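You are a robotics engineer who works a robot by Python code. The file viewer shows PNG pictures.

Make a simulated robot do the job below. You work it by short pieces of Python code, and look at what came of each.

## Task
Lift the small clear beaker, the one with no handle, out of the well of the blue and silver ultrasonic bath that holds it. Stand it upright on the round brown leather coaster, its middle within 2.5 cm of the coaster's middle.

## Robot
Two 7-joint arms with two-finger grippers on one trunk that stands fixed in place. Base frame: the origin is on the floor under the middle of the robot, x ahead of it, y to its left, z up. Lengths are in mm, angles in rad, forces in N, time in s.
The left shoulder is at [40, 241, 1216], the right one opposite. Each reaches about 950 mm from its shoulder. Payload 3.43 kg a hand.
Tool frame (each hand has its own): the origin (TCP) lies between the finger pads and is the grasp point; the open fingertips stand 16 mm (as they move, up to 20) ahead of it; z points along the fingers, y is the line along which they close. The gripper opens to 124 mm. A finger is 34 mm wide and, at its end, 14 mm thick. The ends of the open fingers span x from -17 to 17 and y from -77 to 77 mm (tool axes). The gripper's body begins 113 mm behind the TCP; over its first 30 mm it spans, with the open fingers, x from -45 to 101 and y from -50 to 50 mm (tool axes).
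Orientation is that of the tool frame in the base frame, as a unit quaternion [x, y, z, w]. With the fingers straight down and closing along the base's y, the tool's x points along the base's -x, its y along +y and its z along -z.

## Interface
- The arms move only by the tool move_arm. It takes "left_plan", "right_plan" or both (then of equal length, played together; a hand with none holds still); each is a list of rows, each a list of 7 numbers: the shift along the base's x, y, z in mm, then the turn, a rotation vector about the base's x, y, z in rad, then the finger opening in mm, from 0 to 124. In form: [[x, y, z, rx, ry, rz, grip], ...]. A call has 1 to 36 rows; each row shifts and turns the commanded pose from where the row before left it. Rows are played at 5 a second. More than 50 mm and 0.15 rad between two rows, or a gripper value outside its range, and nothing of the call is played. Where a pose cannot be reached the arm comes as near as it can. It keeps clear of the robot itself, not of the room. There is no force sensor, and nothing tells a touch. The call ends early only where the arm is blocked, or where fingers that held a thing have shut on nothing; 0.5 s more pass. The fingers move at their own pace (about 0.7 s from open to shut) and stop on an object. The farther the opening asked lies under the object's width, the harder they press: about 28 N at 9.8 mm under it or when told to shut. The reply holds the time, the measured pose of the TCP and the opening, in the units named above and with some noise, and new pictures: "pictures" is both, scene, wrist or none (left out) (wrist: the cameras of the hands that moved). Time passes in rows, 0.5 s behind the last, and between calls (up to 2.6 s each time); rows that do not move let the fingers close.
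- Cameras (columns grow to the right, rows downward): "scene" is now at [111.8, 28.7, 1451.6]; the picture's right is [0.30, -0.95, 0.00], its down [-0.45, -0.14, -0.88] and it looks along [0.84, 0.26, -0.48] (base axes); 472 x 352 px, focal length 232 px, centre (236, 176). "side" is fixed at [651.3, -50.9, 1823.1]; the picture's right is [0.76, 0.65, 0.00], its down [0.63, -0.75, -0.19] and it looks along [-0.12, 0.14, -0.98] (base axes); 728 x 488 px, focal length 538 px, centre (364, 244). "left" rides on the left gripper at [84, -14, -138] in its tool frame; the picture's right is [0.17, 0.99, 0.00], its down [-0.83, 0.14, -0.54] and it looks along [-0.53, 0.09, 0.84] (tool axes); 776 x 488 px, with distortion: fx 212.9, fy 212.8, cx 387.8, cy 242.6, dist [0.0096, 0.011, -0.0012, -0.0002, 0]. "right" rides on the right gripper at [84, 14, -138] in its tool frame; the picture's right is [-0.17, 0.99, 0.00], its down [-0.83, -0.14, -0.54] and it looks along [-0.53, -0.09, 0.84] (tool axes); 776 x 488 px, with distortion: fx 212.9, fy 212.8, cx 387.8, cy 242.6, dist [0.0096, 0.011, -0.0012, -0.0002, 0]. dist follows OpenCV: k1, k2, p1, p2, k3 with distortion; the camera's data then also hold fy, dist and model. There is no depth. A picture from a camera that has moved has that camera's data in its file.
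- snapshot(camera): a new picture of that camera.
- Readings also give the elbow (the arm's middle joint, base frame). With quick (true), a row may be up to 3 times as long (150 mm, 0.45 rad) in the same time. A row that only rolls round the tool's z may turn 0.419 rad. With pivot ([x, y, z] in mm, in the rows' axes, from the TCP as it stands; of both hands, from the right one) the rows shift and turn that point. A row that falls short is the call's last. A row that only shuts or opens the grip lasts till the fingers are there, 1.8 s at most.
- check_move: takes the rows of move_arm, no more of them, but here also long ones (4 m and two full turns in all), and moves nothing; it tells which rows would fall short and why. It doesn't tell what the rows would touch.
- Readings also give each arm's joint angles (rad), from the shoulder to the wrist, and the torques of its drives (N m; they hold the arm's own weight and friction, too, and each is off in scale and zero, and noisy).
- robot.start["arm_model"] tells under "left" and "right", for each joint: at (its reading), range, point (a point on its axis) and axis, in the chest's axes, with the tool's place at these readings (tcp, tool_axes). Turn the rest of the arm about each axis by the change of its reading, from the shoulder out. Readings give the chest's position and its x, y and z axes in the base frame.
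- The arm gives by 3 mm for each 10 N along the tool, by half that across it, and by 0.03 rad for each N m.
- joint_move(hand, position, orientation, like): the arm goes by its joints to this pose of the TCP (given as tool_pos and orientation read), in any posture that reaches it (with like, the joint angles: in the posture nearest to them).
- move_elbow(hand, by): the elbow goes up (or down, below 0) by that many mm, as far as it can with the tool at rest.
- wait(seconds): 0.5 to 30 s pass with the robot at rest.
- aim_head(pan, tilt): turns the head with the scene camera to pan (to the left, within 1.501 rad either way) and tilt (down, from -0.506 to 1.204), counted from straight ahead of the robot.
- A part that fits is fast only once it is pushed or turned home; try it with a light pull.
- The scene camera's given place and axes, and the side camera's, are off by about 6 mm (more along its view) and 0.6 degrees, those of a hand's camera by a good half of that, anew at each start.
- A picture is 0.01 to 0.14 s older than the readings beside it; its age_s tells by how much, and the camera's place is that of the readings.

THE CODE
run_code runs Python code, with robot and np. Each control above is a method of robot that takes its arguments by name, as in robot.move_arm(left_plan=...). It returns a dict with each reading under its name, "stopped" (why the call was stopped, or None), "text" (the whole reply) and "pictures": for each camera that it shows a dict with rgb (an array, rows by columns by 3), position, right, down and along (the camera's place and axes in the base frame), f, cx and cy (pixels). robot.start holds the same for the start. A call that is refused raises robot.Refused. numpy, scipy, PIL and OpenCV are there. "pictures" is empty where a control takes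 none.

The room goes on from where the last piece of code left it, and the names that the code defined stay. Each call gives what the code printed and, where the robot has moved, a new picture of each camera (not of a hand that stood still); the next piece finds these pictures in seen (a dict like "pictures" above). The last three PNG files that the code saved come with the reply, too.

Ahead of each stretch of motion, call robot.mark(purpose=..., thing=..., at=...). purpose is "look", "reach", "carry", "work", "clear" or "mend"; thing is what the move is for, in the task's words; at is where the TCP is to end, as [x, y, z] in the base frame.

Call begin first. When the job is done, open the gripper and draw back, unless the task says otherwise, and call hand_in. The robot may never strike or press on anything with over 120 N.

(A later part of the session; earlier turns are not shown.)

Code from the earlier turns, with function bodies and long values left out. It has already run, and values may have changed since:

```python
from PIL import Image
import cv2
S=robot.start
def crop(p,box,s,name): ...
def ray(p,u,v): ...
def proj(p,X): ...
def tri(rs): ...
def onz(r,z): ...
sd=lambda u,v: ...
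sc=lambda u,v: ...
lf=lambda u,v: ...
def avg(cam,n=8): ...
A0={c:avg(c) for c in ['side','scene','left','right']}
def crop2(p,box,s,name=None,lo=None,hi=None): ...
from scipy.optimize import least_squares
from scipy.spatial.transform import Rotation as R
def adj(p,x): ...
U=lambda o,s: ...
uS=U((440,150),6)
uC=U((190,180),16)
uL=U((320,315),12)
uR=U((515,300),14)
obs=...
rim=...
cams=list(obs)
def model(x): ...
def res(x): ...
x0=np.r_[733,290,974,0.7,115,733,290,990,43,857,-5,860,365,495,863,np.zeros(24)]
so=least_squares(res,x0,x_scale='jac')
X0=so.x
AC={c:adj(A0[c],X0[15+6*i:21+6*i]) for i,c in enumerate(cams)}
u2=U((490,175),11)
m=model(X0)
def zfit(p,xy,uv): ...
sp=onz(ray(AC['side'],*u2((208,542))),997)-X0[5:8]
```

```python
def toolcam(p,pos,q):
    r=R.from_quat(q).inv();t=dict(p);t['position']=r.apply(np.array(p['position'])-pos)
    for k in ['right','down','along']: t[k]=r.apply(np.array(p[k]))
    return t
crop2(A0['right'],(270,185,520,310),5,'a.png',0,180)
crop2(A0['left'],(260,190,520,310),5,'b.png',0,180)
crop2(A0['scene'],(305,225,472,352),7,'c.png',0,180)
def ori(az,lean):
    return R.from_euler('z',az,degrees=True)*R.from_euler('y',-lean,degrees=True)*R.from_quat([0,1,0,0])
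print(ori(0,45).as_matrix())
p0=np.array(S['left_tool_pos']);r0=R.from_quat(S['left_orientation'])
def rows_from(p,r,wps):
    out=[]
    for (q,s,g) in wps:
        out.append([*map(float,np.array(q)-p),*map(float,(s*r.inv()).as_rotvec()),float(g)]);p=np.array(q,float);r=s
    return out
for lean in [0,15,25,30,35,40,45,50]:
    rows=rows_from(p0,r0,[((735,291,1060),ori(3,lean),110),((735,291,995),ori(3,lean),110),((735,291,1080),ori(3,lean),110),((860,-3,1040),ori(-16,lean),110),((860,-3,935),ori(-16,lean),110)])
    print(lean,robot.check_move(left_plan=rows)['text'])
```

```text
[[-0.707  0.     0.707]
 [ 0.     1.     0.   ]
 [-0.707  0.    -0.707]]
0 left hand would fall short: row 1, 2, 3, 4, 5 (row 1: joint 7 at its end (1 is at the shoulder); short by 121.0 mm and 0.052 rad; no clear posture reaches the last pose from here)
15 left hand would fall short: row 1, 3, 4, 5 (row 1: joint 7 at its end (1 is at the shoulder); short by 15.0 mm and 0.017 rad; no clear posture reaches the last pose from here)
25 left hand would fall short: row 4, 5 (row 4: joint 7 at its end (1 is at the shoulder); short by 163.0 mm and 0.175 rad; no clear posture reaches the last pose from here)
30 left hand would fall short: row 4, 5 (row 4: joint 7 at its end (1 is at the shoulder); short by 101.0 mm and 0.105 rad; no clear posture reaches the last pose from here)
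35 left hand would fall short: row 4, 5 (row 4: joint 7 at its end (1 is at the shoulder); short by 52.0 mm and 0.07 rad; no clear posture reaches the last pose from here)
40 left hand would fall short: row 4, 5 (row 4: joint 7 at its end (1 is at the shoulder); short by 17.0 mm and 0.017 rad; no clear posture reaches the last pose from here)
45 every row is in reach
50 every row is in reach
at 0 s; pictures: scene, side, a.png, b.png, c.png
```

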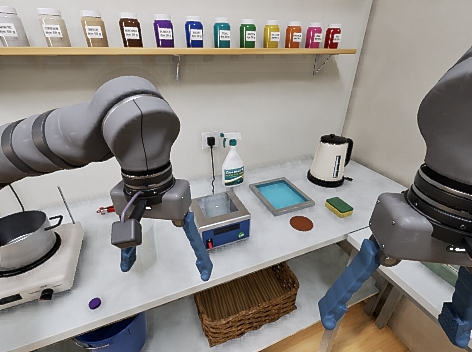

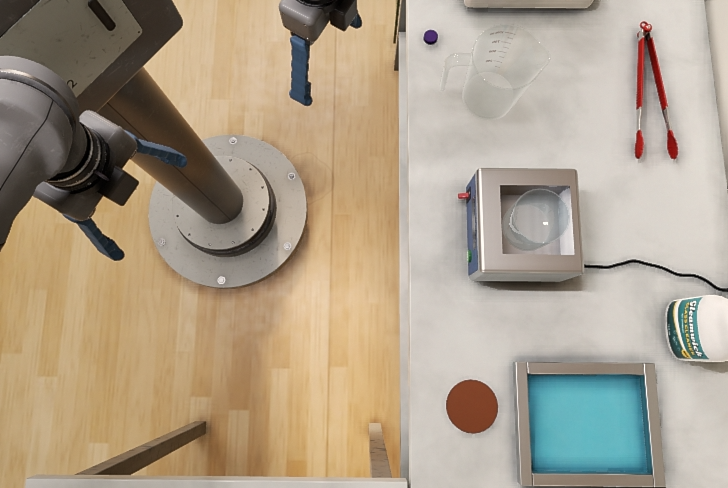

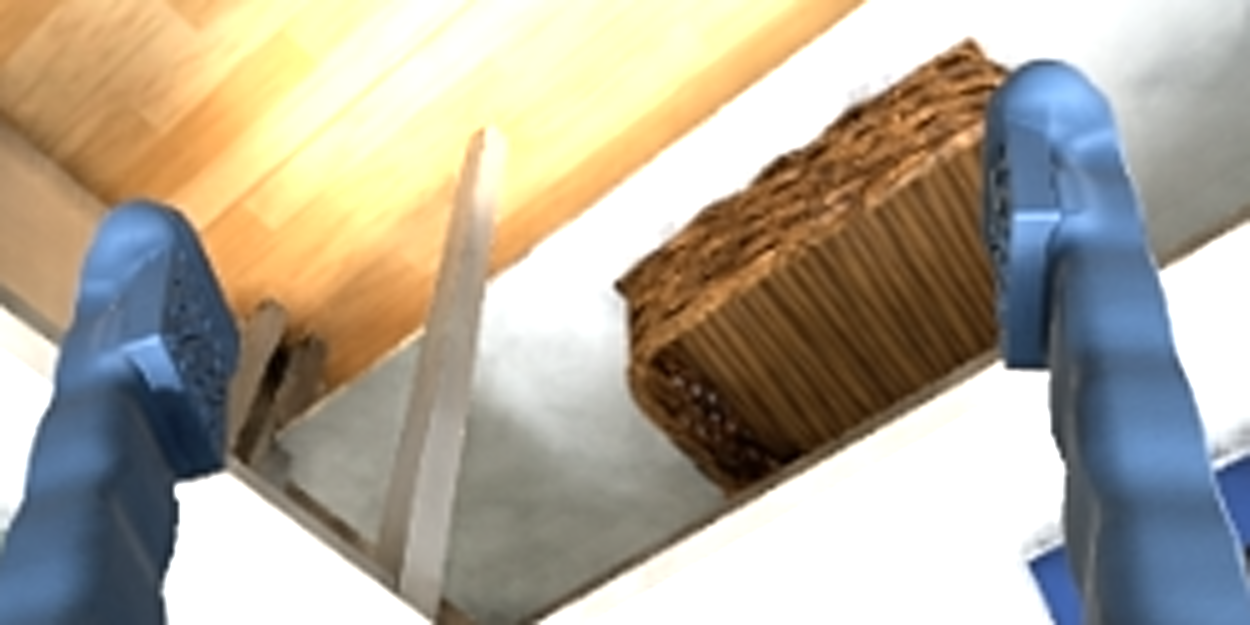

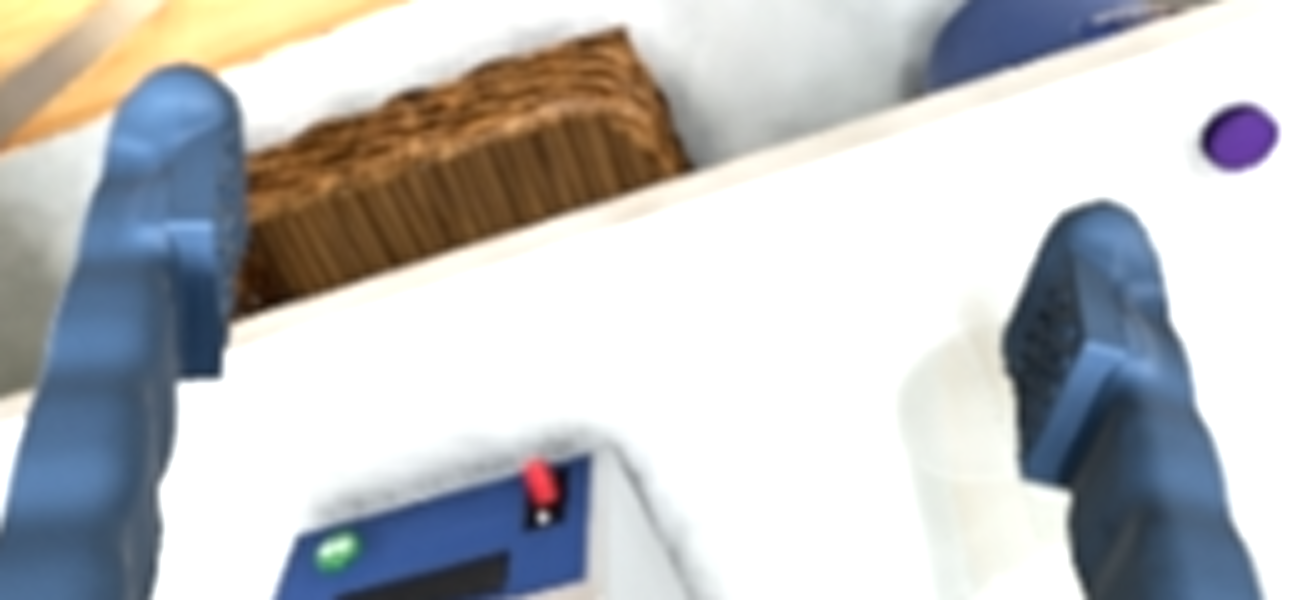

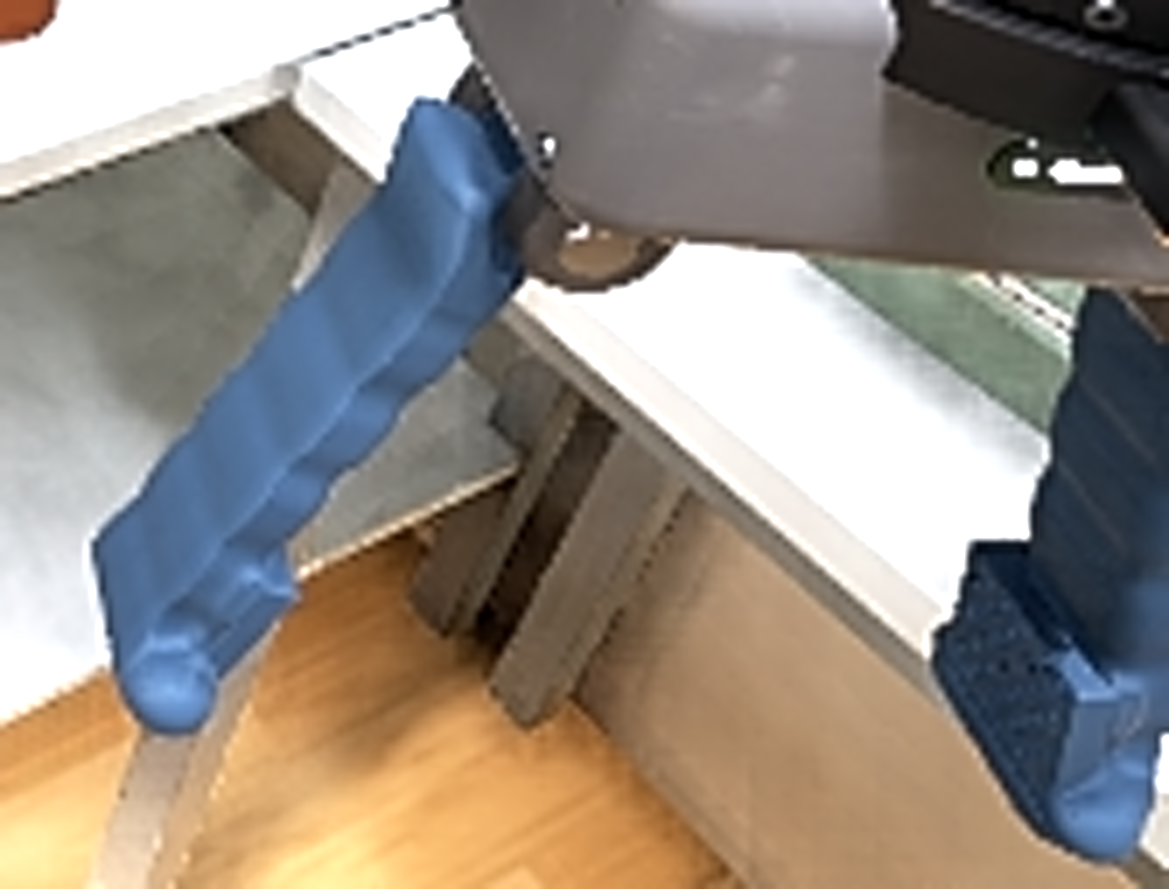

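```python
TR=toolcam(A0['right'],np.array(S['right_tool_pos']),S['right_orientation'])
TL=toolcam(A0['left'],np.array(S['left_tool_pos']),S['left_orientation'])
TS=toolcam(AC['scene'],np.array(S['right_tool_pos']),S['right_orientation'])
ur=U((270,185),5);ul=U((260,190),5);us=U((305,225),7)
for n,a,b,c in [('rear near',(160,335),(212,222),(1075,705)),('rear far',(225,468),(222,376),(970,545)),('front near',(170,240),(222,130),(1055,810)),('front far',(240,335),(247,230),(935,660))]:
    print(n,tri([ray(TR,*ur(a)),ray(TL,*ul(b))]),tri([ray(TR,*ur(a)),ray(TL,*ul(b)),ray(TS,*us(c))]))
print('pivot',tri([ray(TR,263,386),ray(TL,266,387)]),tri([ray(TR,506,368),ray(TL,522,406)]))
# jug
print('jug rim/base rays');
for z in [857,900,950,1000,1020,1050]:
    print(z,onz(ray(AC['side'],508,57),z),onz(ray(AC['side'],488,95),z))
print(proj(AC['left'],[[465,480,857],[465,480,1000]]))
for lean in [45,50,55,60,70]:
  for az in [-16,-10,-5,3]:
    rows=rows_from(p0,r0,[((735,291,1060),ori(3,lean),110),((735,291,995),ori(3,lean),110),((735,291,1080),ori(3,lean),110),((870,-8,1040),ori(az,lean),110),((870,-8,930),ori(az,lean),110)])
    print(lean,az,robot.check_move(left_plan=rows)['text'])
```

```text
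rear near (array([ 18.904, -49.817, -35.716]), [2.0, 2.0]) (array([ 16.93 , -53.04 , -27.157]), [1.0, 5.1, 5.9])
rear far (array([ -2.127, -49.225, -36.548]), [2.1, 2.1]) (array([ -2.378, -49.841, -32.658]), [0.5, 4.5, 4.7])
front near (array([ 20.903, -54.516, -16.553]), [2.8, 2.8]) (array([ 15.423, -61.756,   0.887]), [0.8, 6.3, 6.4])
front far (array([ -1.806, -55.998,  -5.104]), [1.9, 1.9]) (array([ -4.98 , -58.904,   2.909]), [0.5, 3.7, 3.3])
pivot (array([  24.41 ,  -32.265, -111.951]), [2.0, 2.0]) (array([  21.9  ,   34.205, -111.037]), [1.6, 1.6])
jug rim/base rays
857 [505.613 563.737 857.   ] [525.141 474.556 857.   ]
900 [512.116 536.441 900.   ] [530.777 451.221 900.   ]
950 [519.677 504.701 950.   ] [537.33  424.086 950.   ]
1000 [ 527.239  472.962 1000.   ] [ 543.883  396.952 1000.   ]
1020 [ 530.263  460.266 1020.   ] [ 546.504  386.098 1020.   ]
1050 [ 534.8    441.223 1050.   ] [ 550.436  369.817 1050.   ]
[[474.772 251.148]
 [503.105 297.577]]
45 -16 every row is in reach
45 -10 left hand would fall short: row 5 (row 5: the arm is stretched; short by 7.0 mm and 0.0 rad; no clear posture reaches the last pose from here)
45 -5 left hand would fall short: row 5 (row 5: the arm is stretched; short by 24.0 mm and 0.0 rad; no clear posture reaches the last pose from here)
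45 3 left hand would fall short: row 4, 5 (row 4: the arm is stretched; short by 9.0 mm and 0.0 rad; no clear posture reaches the last pose from here)
50 -16 every row is in reach
50 -10 every row is in reach
50 -5 every row is in reach
50 3 left hand would fall short: row 5 (row 5: the arm is stretched; short by 9.0 mm and 0.0 rad; no clear posture reaches the last pose from here)
55 -16 every row is in reach
55 -10 every row is in reach
55 -5 every row is in reach
55 3 every row is in reach
60 -16 left hand would fall short: row 2, 3 (row 2: joint 5 at its end (1 is at the shoulder); short by 49.0 mm and 0.0 rad; another posture of the arm reaches the last pose)
60 -10 left hand would fall short: row 2, 3 (row 2: joint 5 at its end (1 is at the shoulder); short by 49.0 mm and 0.0 rad; another posture of the arm reaches the last pose)
60 -5 left hand would fall short: row 2, 3 (row 2: joint 5 at its end (1 is at the shoulder); short by 49.0 mm and 0.0 rad; another posture of the arm reaches the last pose)
60 3 left hand would fall short: row 2, 3 (row 2: joint 5 at its end (1 is at the shoulder); short by 49.0 mm and 0.0 rad; another posture of the arm reaches the last pose)
70 -16 left hand would fall short: row 1, 2, 3, 4, 5 (row 1: joint 5 at its end (1 is at the shoulder); short by 61.0 mm and 0.192 rad; another posture of the arm reaches the last pose)
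70 -10 left hand would fall short: row 1, 2, 3, 4, 5 (row 1: joint 5 at its end (1 is at the shoulder); short by 61.0 mm and 0.192 rad; another posture of the arm reaches the last pose)
70 -5 left hand would fall short: row 1, 2, 3, 4 (row 1: joint 5 at its end (1 is at the shoulder); short by 61.0 mm and 0.192 rad; another posture of the arm reaches the last pose)
70 3 left hand would fall short: row 1, 2, 3, 4 (row 1: joint 5 at its end (1 is at the shoulder); short by 61.0 mm and 0.192 rad; another posture of the arm reaches the last pose)
at 0 s; pictures: scene, side
```

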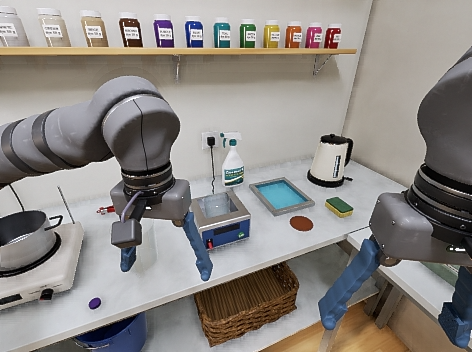

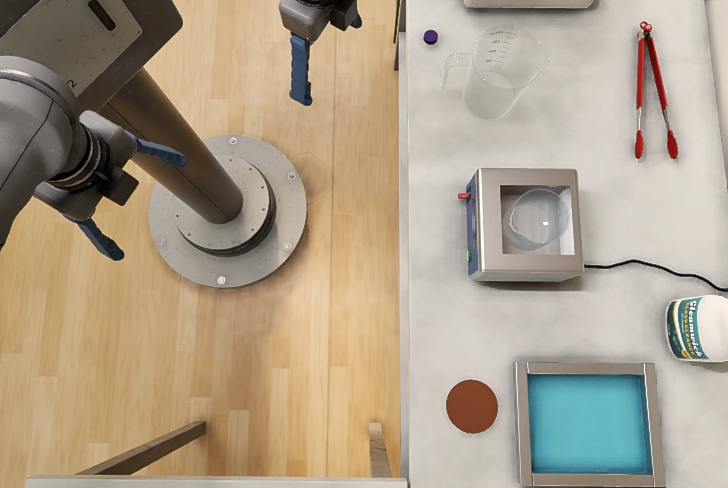

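```python
from scipy.spatial.transform import Slerp
LEAN=49
cur=[p0.copy(),r0]
def ease(n):
    t=np.arange(1,n+1)/n
    return 0.5-0.5*np.cos(np.pi*t)
def line(p1,r1,g,n):
    sl=Slerp([0,1],R.concatenate([cur[1],r1]))
    return [(cur[0]+(np.array(p1)-cur[0])*s,sl(min(s,1)),g) for s in ease(n)]
def play(wps,pictures='none'):
    rows=rows_from(cur[0],cur[1],wps)
    a=np.array(rows);print('max step',np.linalg.norm(a[:,:3],axis=1).max(),np.linalg.norm(a[:,3:6],axis=1).max())
    c=robot.check_move(left_plan=rows)['text']
    if 'every row' not in c: print(c);return None
    o=robot.move_arm(left_plan=rows,pictures=pictures)
    cur[0]=np.array(wps[-1][0],float);cur[1]=wps[-1][1]
    print(o['text']);print('commanded',cur[0],cur[1].as_quat());return o
RG=ori(3,LEAN);G=np.array([735.3,291.4,995.])
PRE=G-75*RG.apply([0,0,1])
robot.mark(purpose='reach',thing='small clear beaker',at=G.tolist())
o=play(line(PRE,RG,124,14))
```

```text
max step 38.46969218117834 0.09611950851206943
time_s: 3.5
left_tool_pos: [679.6, 288.5, 1044.7]
left_orientation: [-0.025, 0.909, 0.011, 0.415]
left_width: 123.6
left_joint angles: [1.436, 0.972, -1.428, 1.908, -2.773, 1.395, -2.421]
left_joint torques: [16.56, 1.11, 14.07, 0.24, -0.67, -0.44, -0.1]
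left_elbow: [271.1, 529.6, 1187.6]
right_tool_pos: [326.5, -94.2, 1176.2]
right_orientation: [-0.087, 0.996, 0.001, -0.001]
right_width: 123.9
right_joint angles: [1.943, 0.585, -1.295, 2.169, -1.815, 2.21, -2.416]
right_joint torques: [16.18, -0.29, 7.97, -2.43, -0.18, 0.33, 0.02]
right_elbow: [337.9, -415.6, 1342.4]
left joints allow a turn about the tool's z of: [1.222, -5.585]
chest position: [0.2, -0.0, 1216.1]
chest axes: [[1.0, 0.0, 0.0], [0.0, 1.0, 0.0], [0.0, 0.0, 1.0]]
head pan, tilt: [0.302, 0.496]
commanded [ 678.774  288.438 1044.204] [-0.024  0.91   0.011  0.415]
at 3 s; pictures: scene, left, side
```

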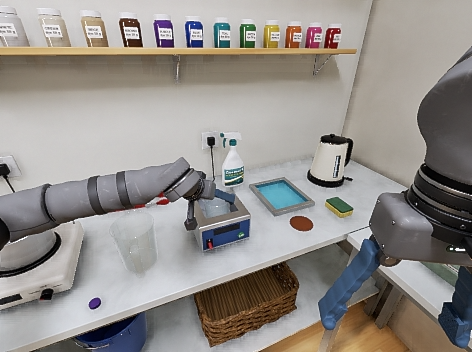

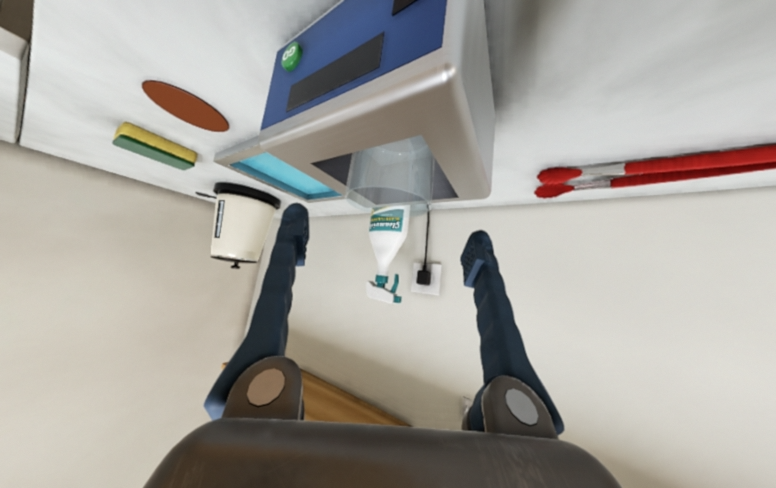

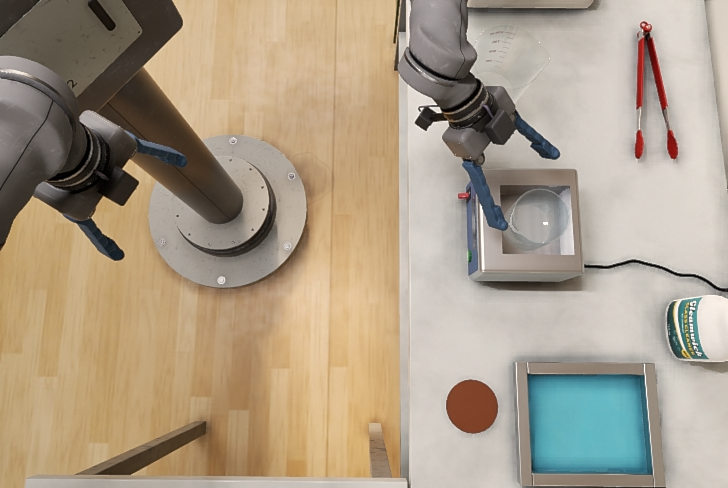

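```python
A1={c:avg(c,6) for c in ['side','scene','left']}
def circ(c,r,n=60):
    th=np.linspace(0,2*np.pi,n);return np.array(c)+r*np.stack([np.cos(th),np.sin(th),0*th],1)
def over(p,box,s,name,pts,lo=None,hi=None):
    a=crop2(p,box,s,None,lo,hi)
    for uv in proj(p,pts):
        cv2.circle(a,(int((uv[0]-box[0])*s),int((uv[1]-box[1])*s)),2,(255,0,0),-1)
    Image.fromarray(a).save(name)
pts=np.vstack([circ(X0[5:8],44.5,30)]+[m[k] for k in 'ABCD'])
over(A1['left'],(300,120,470,230),7,'a.png',pts)
tips=np.array([cur[0]+cur[1].apply([x,y,9]) for x in(-10,10) for y in (-69.5,69.5)])
over(adj(A1['side'],X0[15:21]),(470,125,580,260),8,'b.png',np.vstack([pts,tips]))
over(A1['left'],(130,70,240,140),9,'c.png',circ(X0[9:12],47,30))
```

```text
at 3 s; pictures: a.png, b.png, c.png
```

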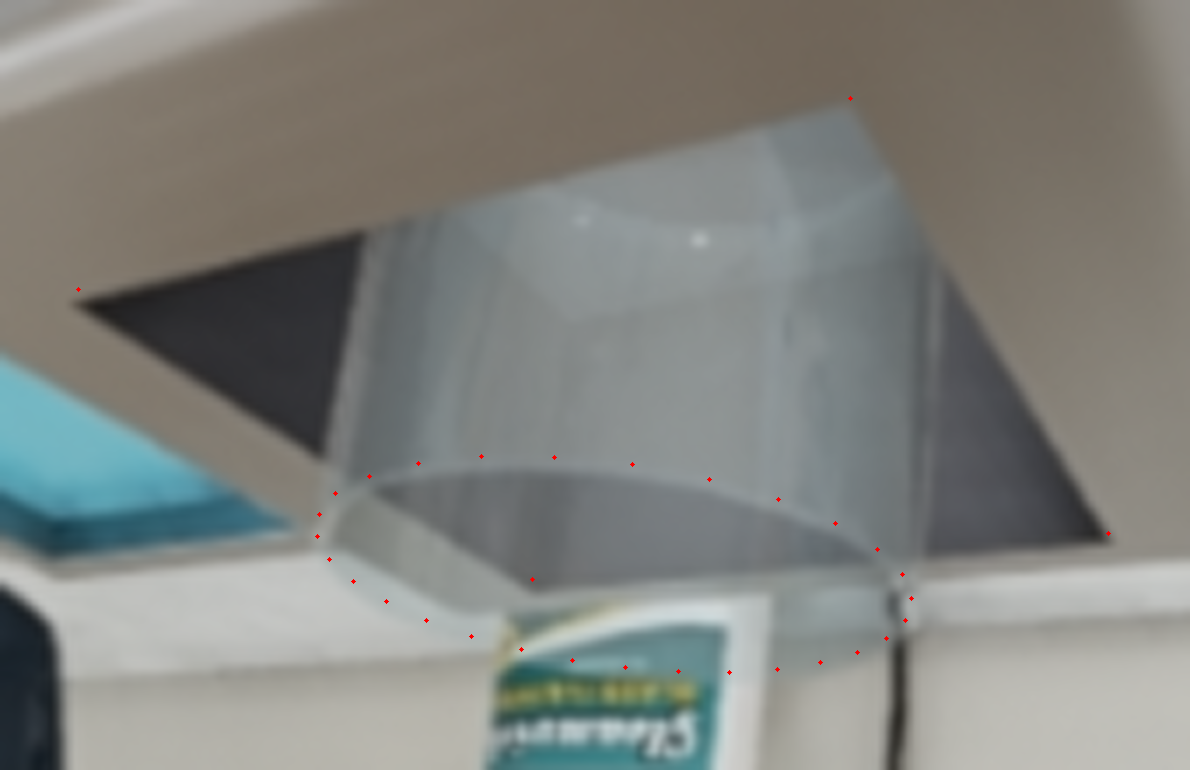

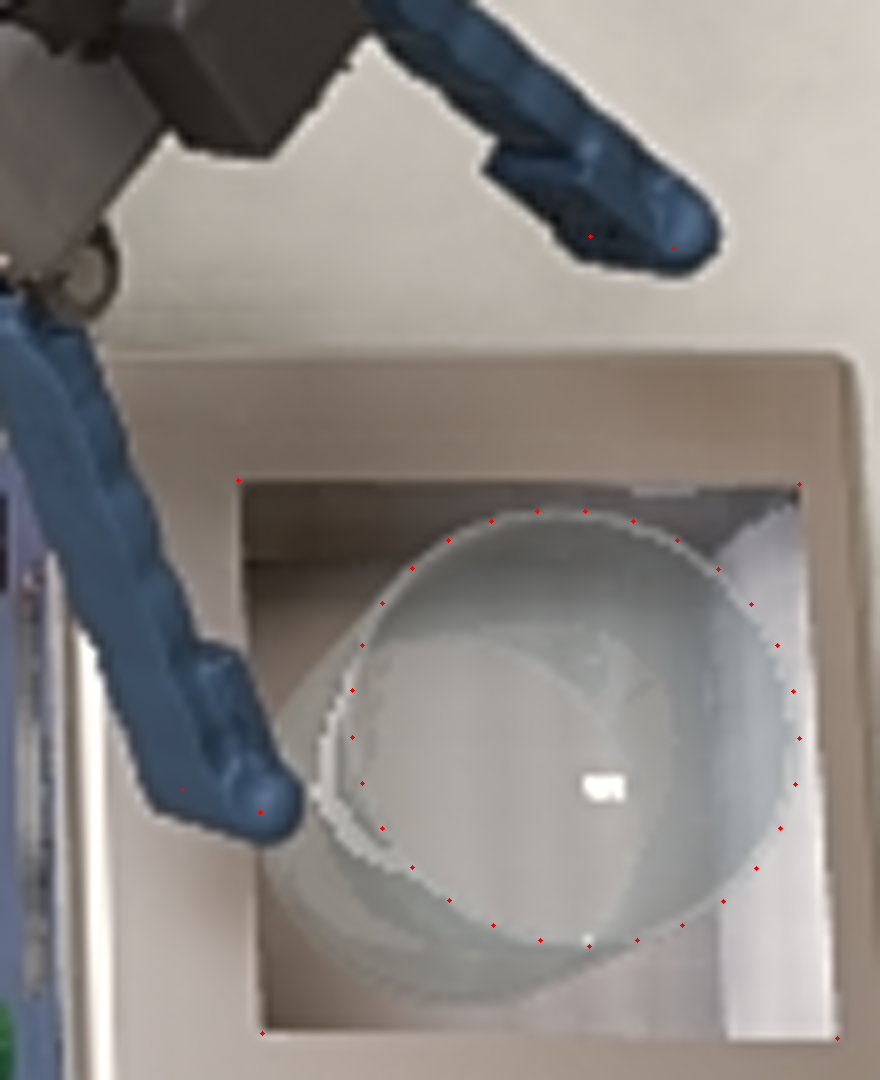

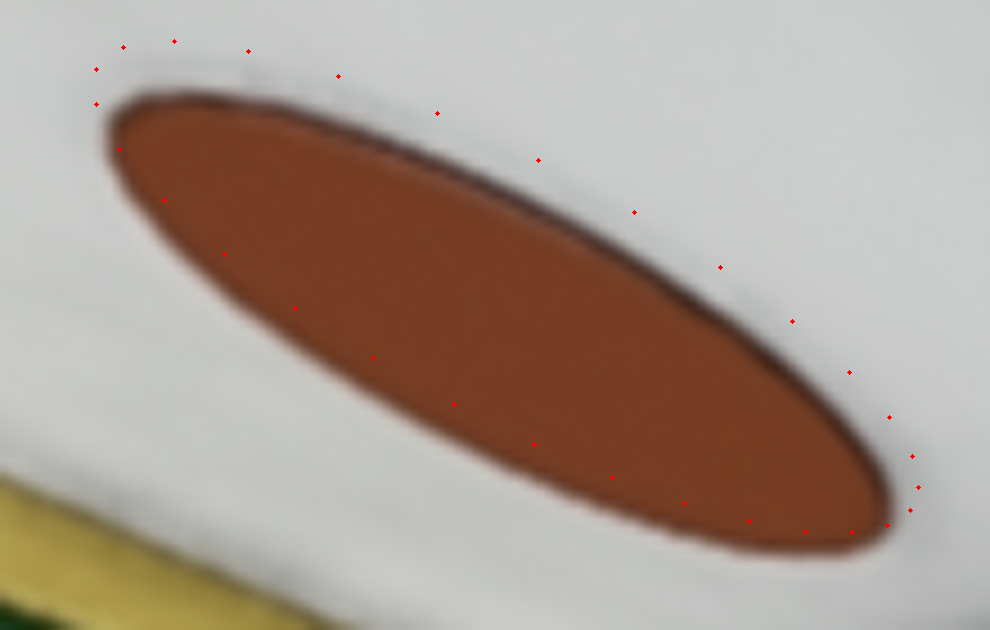

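```python
u1=U((300,120),7);u3=U((470,125),8);u4=U((130,70),9);u5=U((430,360),8)
pose1=(np.array(o['left_tool_pos']),R.from_quat(o['left_orientation']))
poseL0=(p0,r0);poseR0=(np.array(S['right_tool_pos']),R.from_quat(S['right_orientation']))
tip=lambda pose,x,y:pose[0]+pose[1].apply([x,y,9])
V=[dict(cam='side',p=A0['side'],pts={k:v for k,v in obs['side'].items() if k!='co'},rim=rim['side'],co=u5([(325,155),(129,360),(345,589),(544,380),(185,215),(490,525),(480,225),(190,515)]),
   fix=[(tip(pose1,-10,69.5),u3((678,231))),(tip(pose1,-10,-69.5),u3((265,803))),(tip(poseR0,-10,69.5),U((50,100),6)((785,370))),(tip(poseR0,-10,-69.5),U((50,100),6)((405,925))),(tip(poseL0,-10,-69.5),U((260,0),8)((377,803)))]),
dict(cam='scene',p=A0['scene'],pts=obs['scene'],rim=rim['scene'],co=[],fix=[(tip(poseR0,10,69.5),us((168,688))),(tip(poseR0,10,-69.5),us((1100,818))),(tip(poseL0,10,69.5),U((100,170),8)((200,780))),(tip(poseL0,10,-69.5),U((100,170),8)((842,853)))]),
dict(cam='left',p=A0['left'],pts=obs['left'],rim=rim['left'],co=[],fix=[(tip(poseL0,10,-69.5),ul((182,118))),(tip(poseL0,10,69.5),ul((1103,250)))]),
dict(cam='right',p=A0['right'],pts=obs['right'],rim=rim['right'],co=[],fix=[(tip(poseR0,10,-69.5),ur((143,248))),(tip(poseR0,10,69.5),ur((1052,112)))]),
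dict(cam='left',p=A1['left'],pts=dict(A=u1((850,103)),B=u1((1113,541)),C=u1((535,592)),D=u1((70,301))),rim=u1([(450,468),(550,465),(700,488),(830,530),(912,605),(860,660),(322,535),(400,612)]),
   co=u4([(115,140),(200,108),(400,158),(600,252),(800,382),(886,510),(800,558),(600,512),(400,418),(200,273)]),fix=[])]
def adjc(p,d):
    M=np.stack([p['right'],p['down'],p['along']],1);return adj(p,np.r_[M@d[:3],M@d[3:]])
def cres(q,c,rad,L,sig):
    cir=proj(q,circ(c,rad,720));r=[]
    for uv in L:
        j=np.argmin(np.linalg.norm(cir-uv,axis=1));t=cir[(j+1)%719]-cir[(j-1)%719];t/=np.linalg.norm(t)
        e=uv-cir[j]; r.append((t[0]*e[1]-t[1]*e[0])/sig)
    return r
def res2(x):
    m=model(x);r=[]
    for i,c in enumerate(cams):
        d=x[15+6*i:21+6*i];s=1 if c in('side','scene') else .55
        r+=list(d[:3]/(np.array([3.5,3.5,7])*s))+list(d[3:]/(0.006*s))
    for v in V:
        i=cams.index(v['cam']);q=adjc(v['p'],x[15+6*i:21+6*i])
        for k,uv in v['pts'].items(): r+=list((proj(q,m[k])[0]-uv)/(0.5 if k in 'ABCD' else 1))
        for X,uv in v['fix']: r+=list((proj(q,X)[0]-uv)/1.5)
        r+=cres(q,x[5:8],x[8],v['rim'],0.7)+cres(q,x[9:12],x[39],v['co'],0.7)
    return np.array(r)
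so=least_squares(res2,np.r_[X0[:15],np.zeros(24),47],x_scale='jac');X1=so.x
print(X1[:15],X1[39],so.cost);print(X1[15:39].reshape(4,6))
print(np.sqrt(np.diag(np.linalg.inv(so.jac.T@so.jac)))[:15])
cal=lambda c,p:adjc(p,X1[15+6*cams.index(c):21+6*cams.index(c)])
m=model(X1)
print('floor',zfit(cal('side',A0['side']),m['B'][:2],u2((755,228))),zfit(cal('left',A1['left']),m['C'][:2],u1((572,322))))
```

```text
[736.686 290.047 968.308   0.698 116.281 736.9   290.195 993.949  44.251
 861.117  -4.359 862.729 367.052 490.269 864.613] 44.39532775104148 25.225075845222626
[[ 1.146  0.406 -0.99  -0.002  0.002 -0.005]
 [ 1.169 -1.74  13.735 -0.006  0.    -0.005]
 [-0.943 -3.448  3.64   0.005 -0.003  0.004]
 [ 0.403 -0.096  2.882 -0.005  0.001  0.001]]
[1.185 0.715 0.94  0.003 0.552 1.202 0.758 0.877 0.295 1.614 1.095 1.391
 1.353 3.028 3.467]
floor (np.float64(912.75), np.float64(1.0743745581549566)) (np.float64(908.75), np.float64(0.3033599109078765))
at 3 s; pictures: none, as the robot has not moved
```

```python
G=np.array([736.6,290.4,992.])
robot.mark(purpose='reach',thing='small clear beaker',at=G.tolist())
w=line(G,RG,124,7)
w+= [(G,RG,104),(G,RG,92),(G,RG,81),(G,RG,81)]
o=play(w)
A2={c:avg(c,5) for c in ['side','scene','left']}
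pts=np.vstack([circ(X1[5:8],44.3,30)]+[m[k] for k in 'ABCD'])
over(cal('left',A2['left']),(270,150,510,310),5,'a.png',pts)
over(cal('side',A2['side']),(480,155,600,275),8,'b.png',pts)
over(cal('scene',A2['scene']),(175,170,265,250),11,'c.png',pts)
```

```text
max step 17.340875885504744 1.1114441980457358e-16
time_s: 6.7
left_tool_pos: [736.8, 289.9, 993.3]
left_orientation: [-0.025, 0.909, 0.011, 0.415]
left_width: 90.6
left_joint angles: [1.353, 0.855, -1.433, 1.665, -2.772, 1.225, -2.417]
left_joint torques: [17.92, 1.27, 14.48, 0.57, -0.66, -0.56, -0.06]
left_elbow: [299.8, 496.0, 1163.7]
right_tool_pos: [326.5, -94.2, 1176.2]
right_orientation: [-0.087, 0.996, 0.001, -0.001]
right_width: 123.9
right_joint angles: [1.943, 0.585, -1.295, 2.169, -1.815, 2.21, -2.416]
right_joint torques: [16.61, -0.51, 7.72, -2.41, -0.21, 0.28, -0.03]
right_elbow: [337.9, -415.6, 1342.4]
left joints allow a turn about the tool's z of: [1.396, -5.585]
chest position: [0.2, -0.0, 1216.1]
chest axes: [[1.0, 0.0, 0.0], [0.0, 1.0, 0.0], [0.0, 0.0, 1.0]]
head pan, tilt: [0.302, 0.496]
commanded [736.6 290.4 992. ] [-0.024  0.91   0.011  0.415]
at 7 s; pictures: scene, left, side, a.png, b.png, c.png
```

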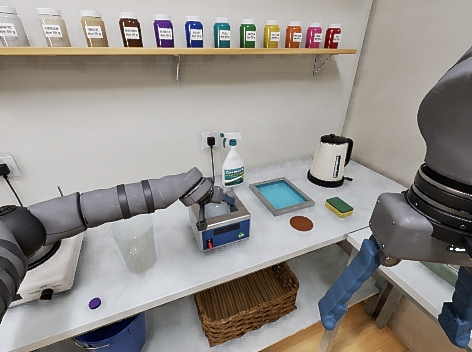

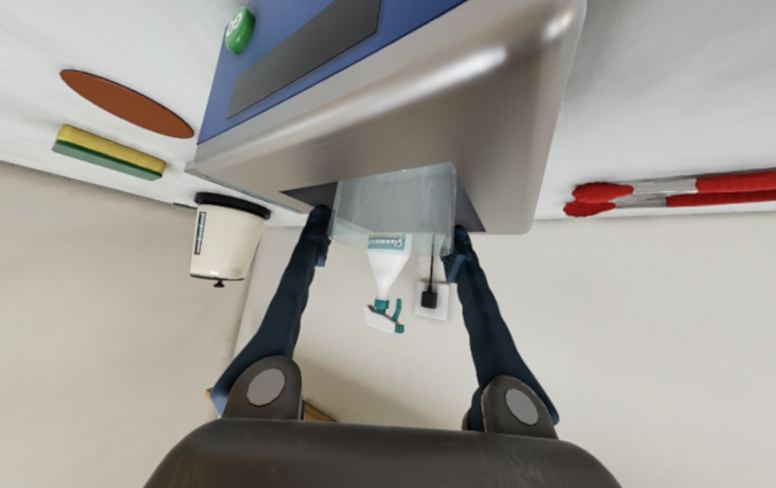

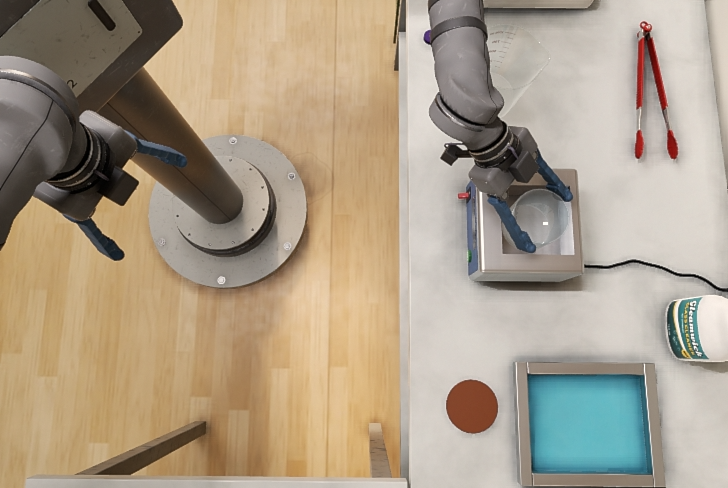

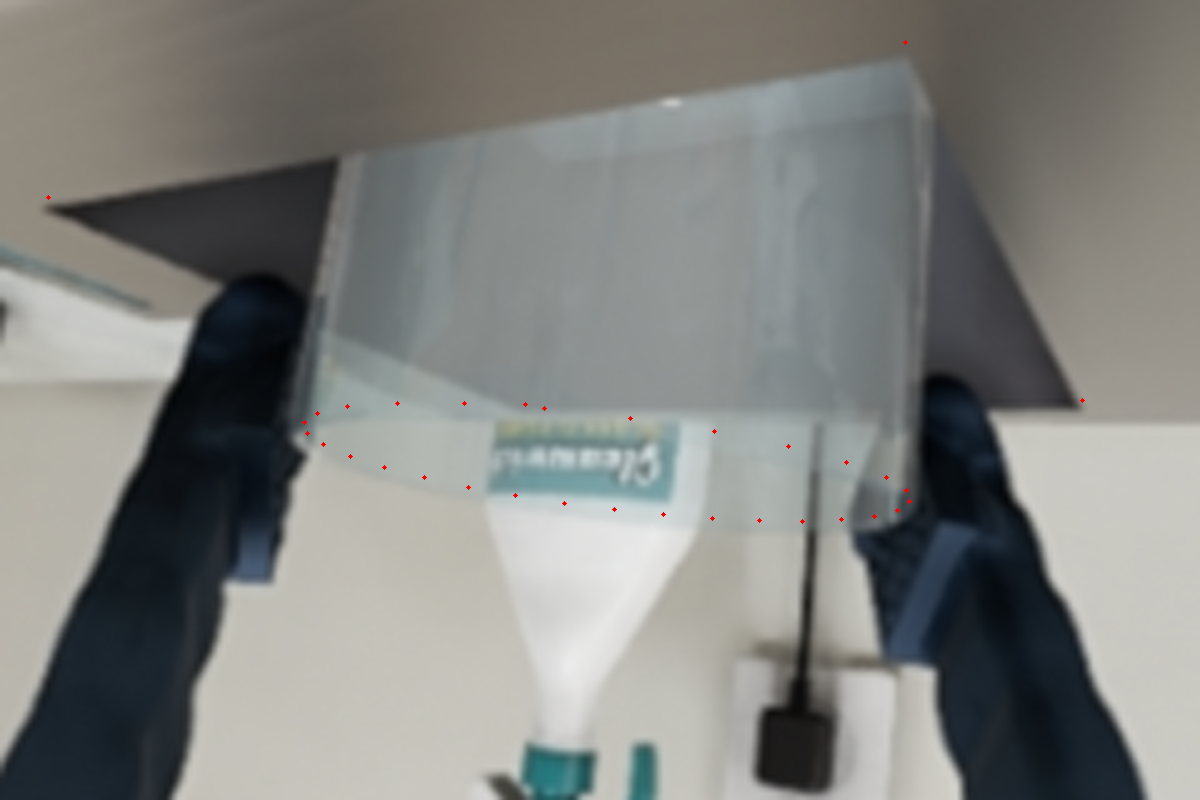

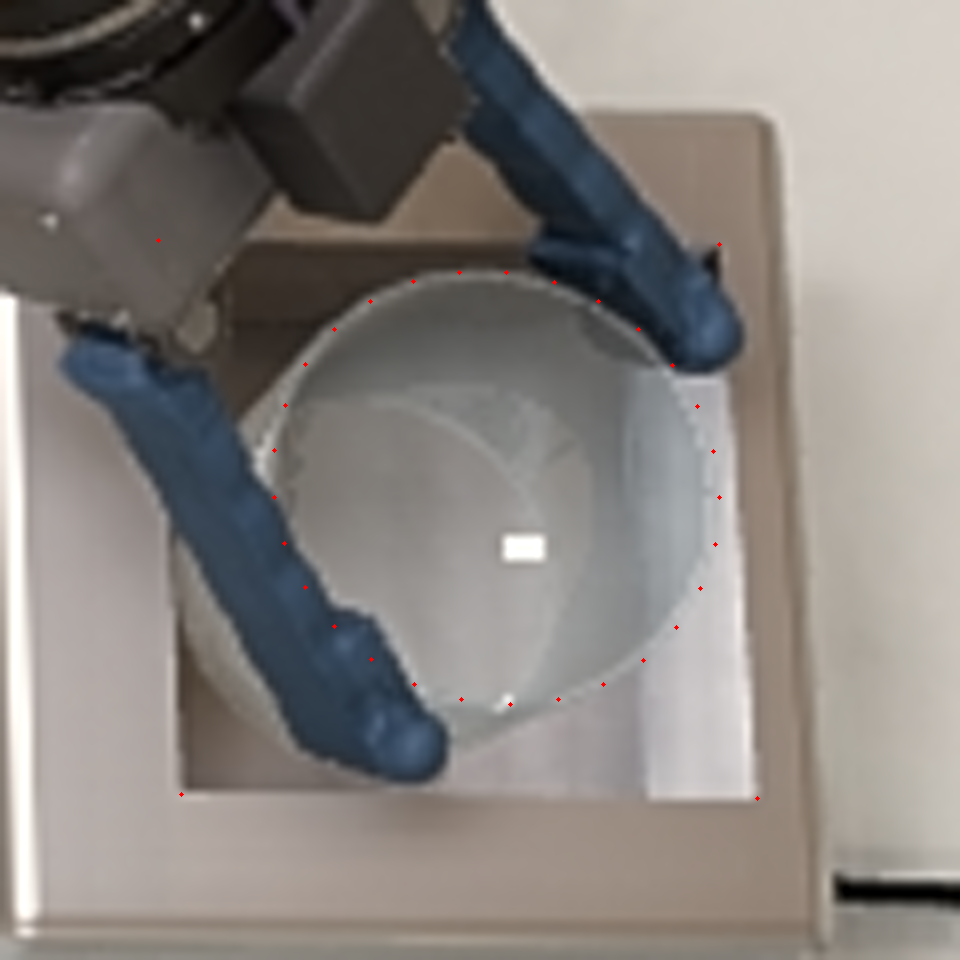

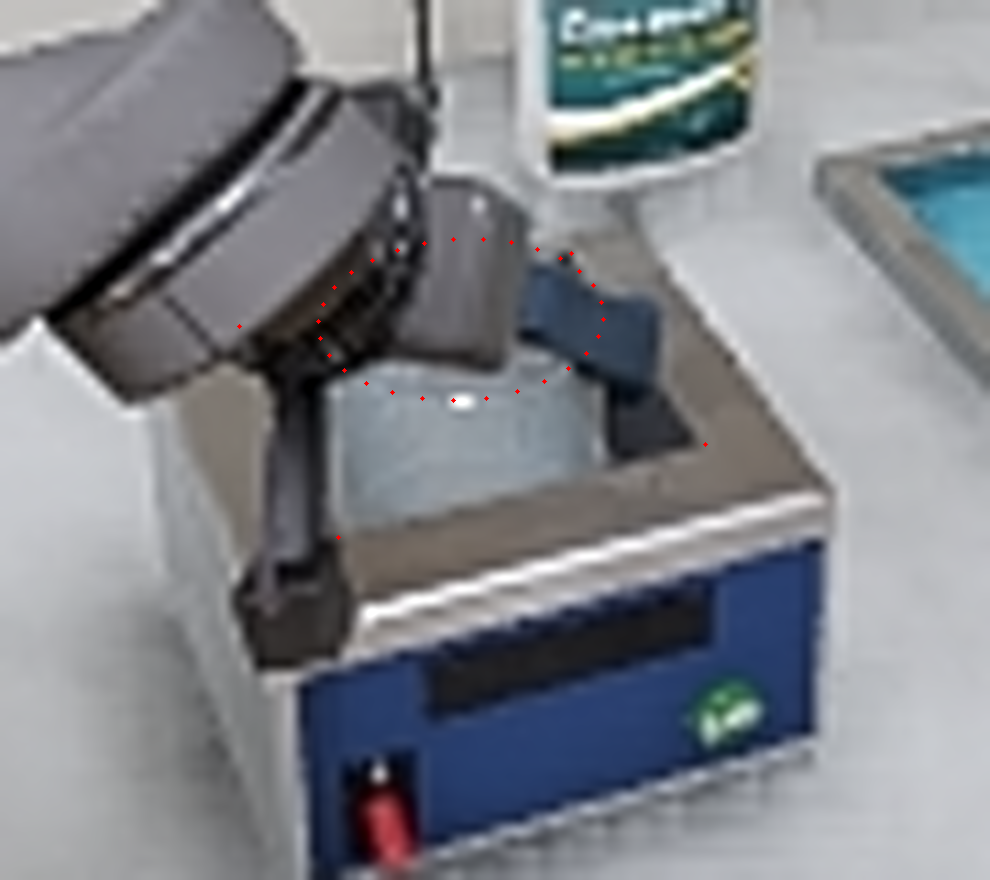

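```python
poseG=(np.array(o['left_tool_pos']),R.from_quat(o['left_orientation']))
robot.mark(purpose='carry',thing='small clear beaker',at=[861,-4,946])
o=play(line(G+[0,0,92],RG,81,8))
A3={c:avg(c,5) for c in ['side','scene','left']}
def held(o,X):
    pose=(np.array(o['left_tool_pos']),R.from_quat(o['left_orientation']))
    return pose[0]+pose[1].apply(poseG[1].inv().apply(X-poseG[0]))
bk=np.vstack([circ(X1[5:8]+[0,0,1.3],44.3,30),circ([X1[5],X1[6],910],41,30)])
over(cal('left',A3['left']),(270,100,510,290),5,'a.png',held(o,bk))
over(cal('side',A3['side']),(490,140,610,260),8,'b.png',held(o,bk))
over(cal('scene',A3['scene']),(170,150,260,230),11,'c.png',held(o,bk))
```

```text
max step 17.603437888794133 0.0
time_s: 8.7
left_tool_pos: [738.1, 291.6, 1084.8]
left_orientation: [-0.025, 0.91, 0.01, 0.414]
left_width: 90.6
left_joint angles: [1.553, 0.864, -1.466, 1.674, -2.634, 1.332, -2.522]
left_joint torques: [19.27, -0.47, 15.21, -0.45, -0.71, -0.63, -0.09]
left_elbow: [301.8, 498.7, 1212.7]
right_tool_pos: [326.5, -94.1, 1176.2]
right_orientation: [-0.087, 0.996, 0.001, -0.001]
right_width: 123.9
right_joint angles: [1.943, 0.585, -1.295, 2.169, -1.815, 2.21, -2.416]
right_joint torques: [16.37, -0.38, 7.7, -2.46, -0.18, 0.26, 0.01]
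right_elbow: [337.9, -415.6, 1342.4]
left joints allow a turn about the tool's z of: [1.047, -5.76]
chest position: [0.2, -0.0, 1216.1]
chest axes: [[1.0, 0.0, 0.0], [0.0, 1.0, 0.0], [0.0, 0.0, 1.0]]
head pan, tilt: [0.302, 0.496]
commanded [ 736.6  290.4 1084. ] [-0.024  0.91   0.011  0.415]
at 9 s; pictures: scene, left, side, a.png, b.png, c.png
```

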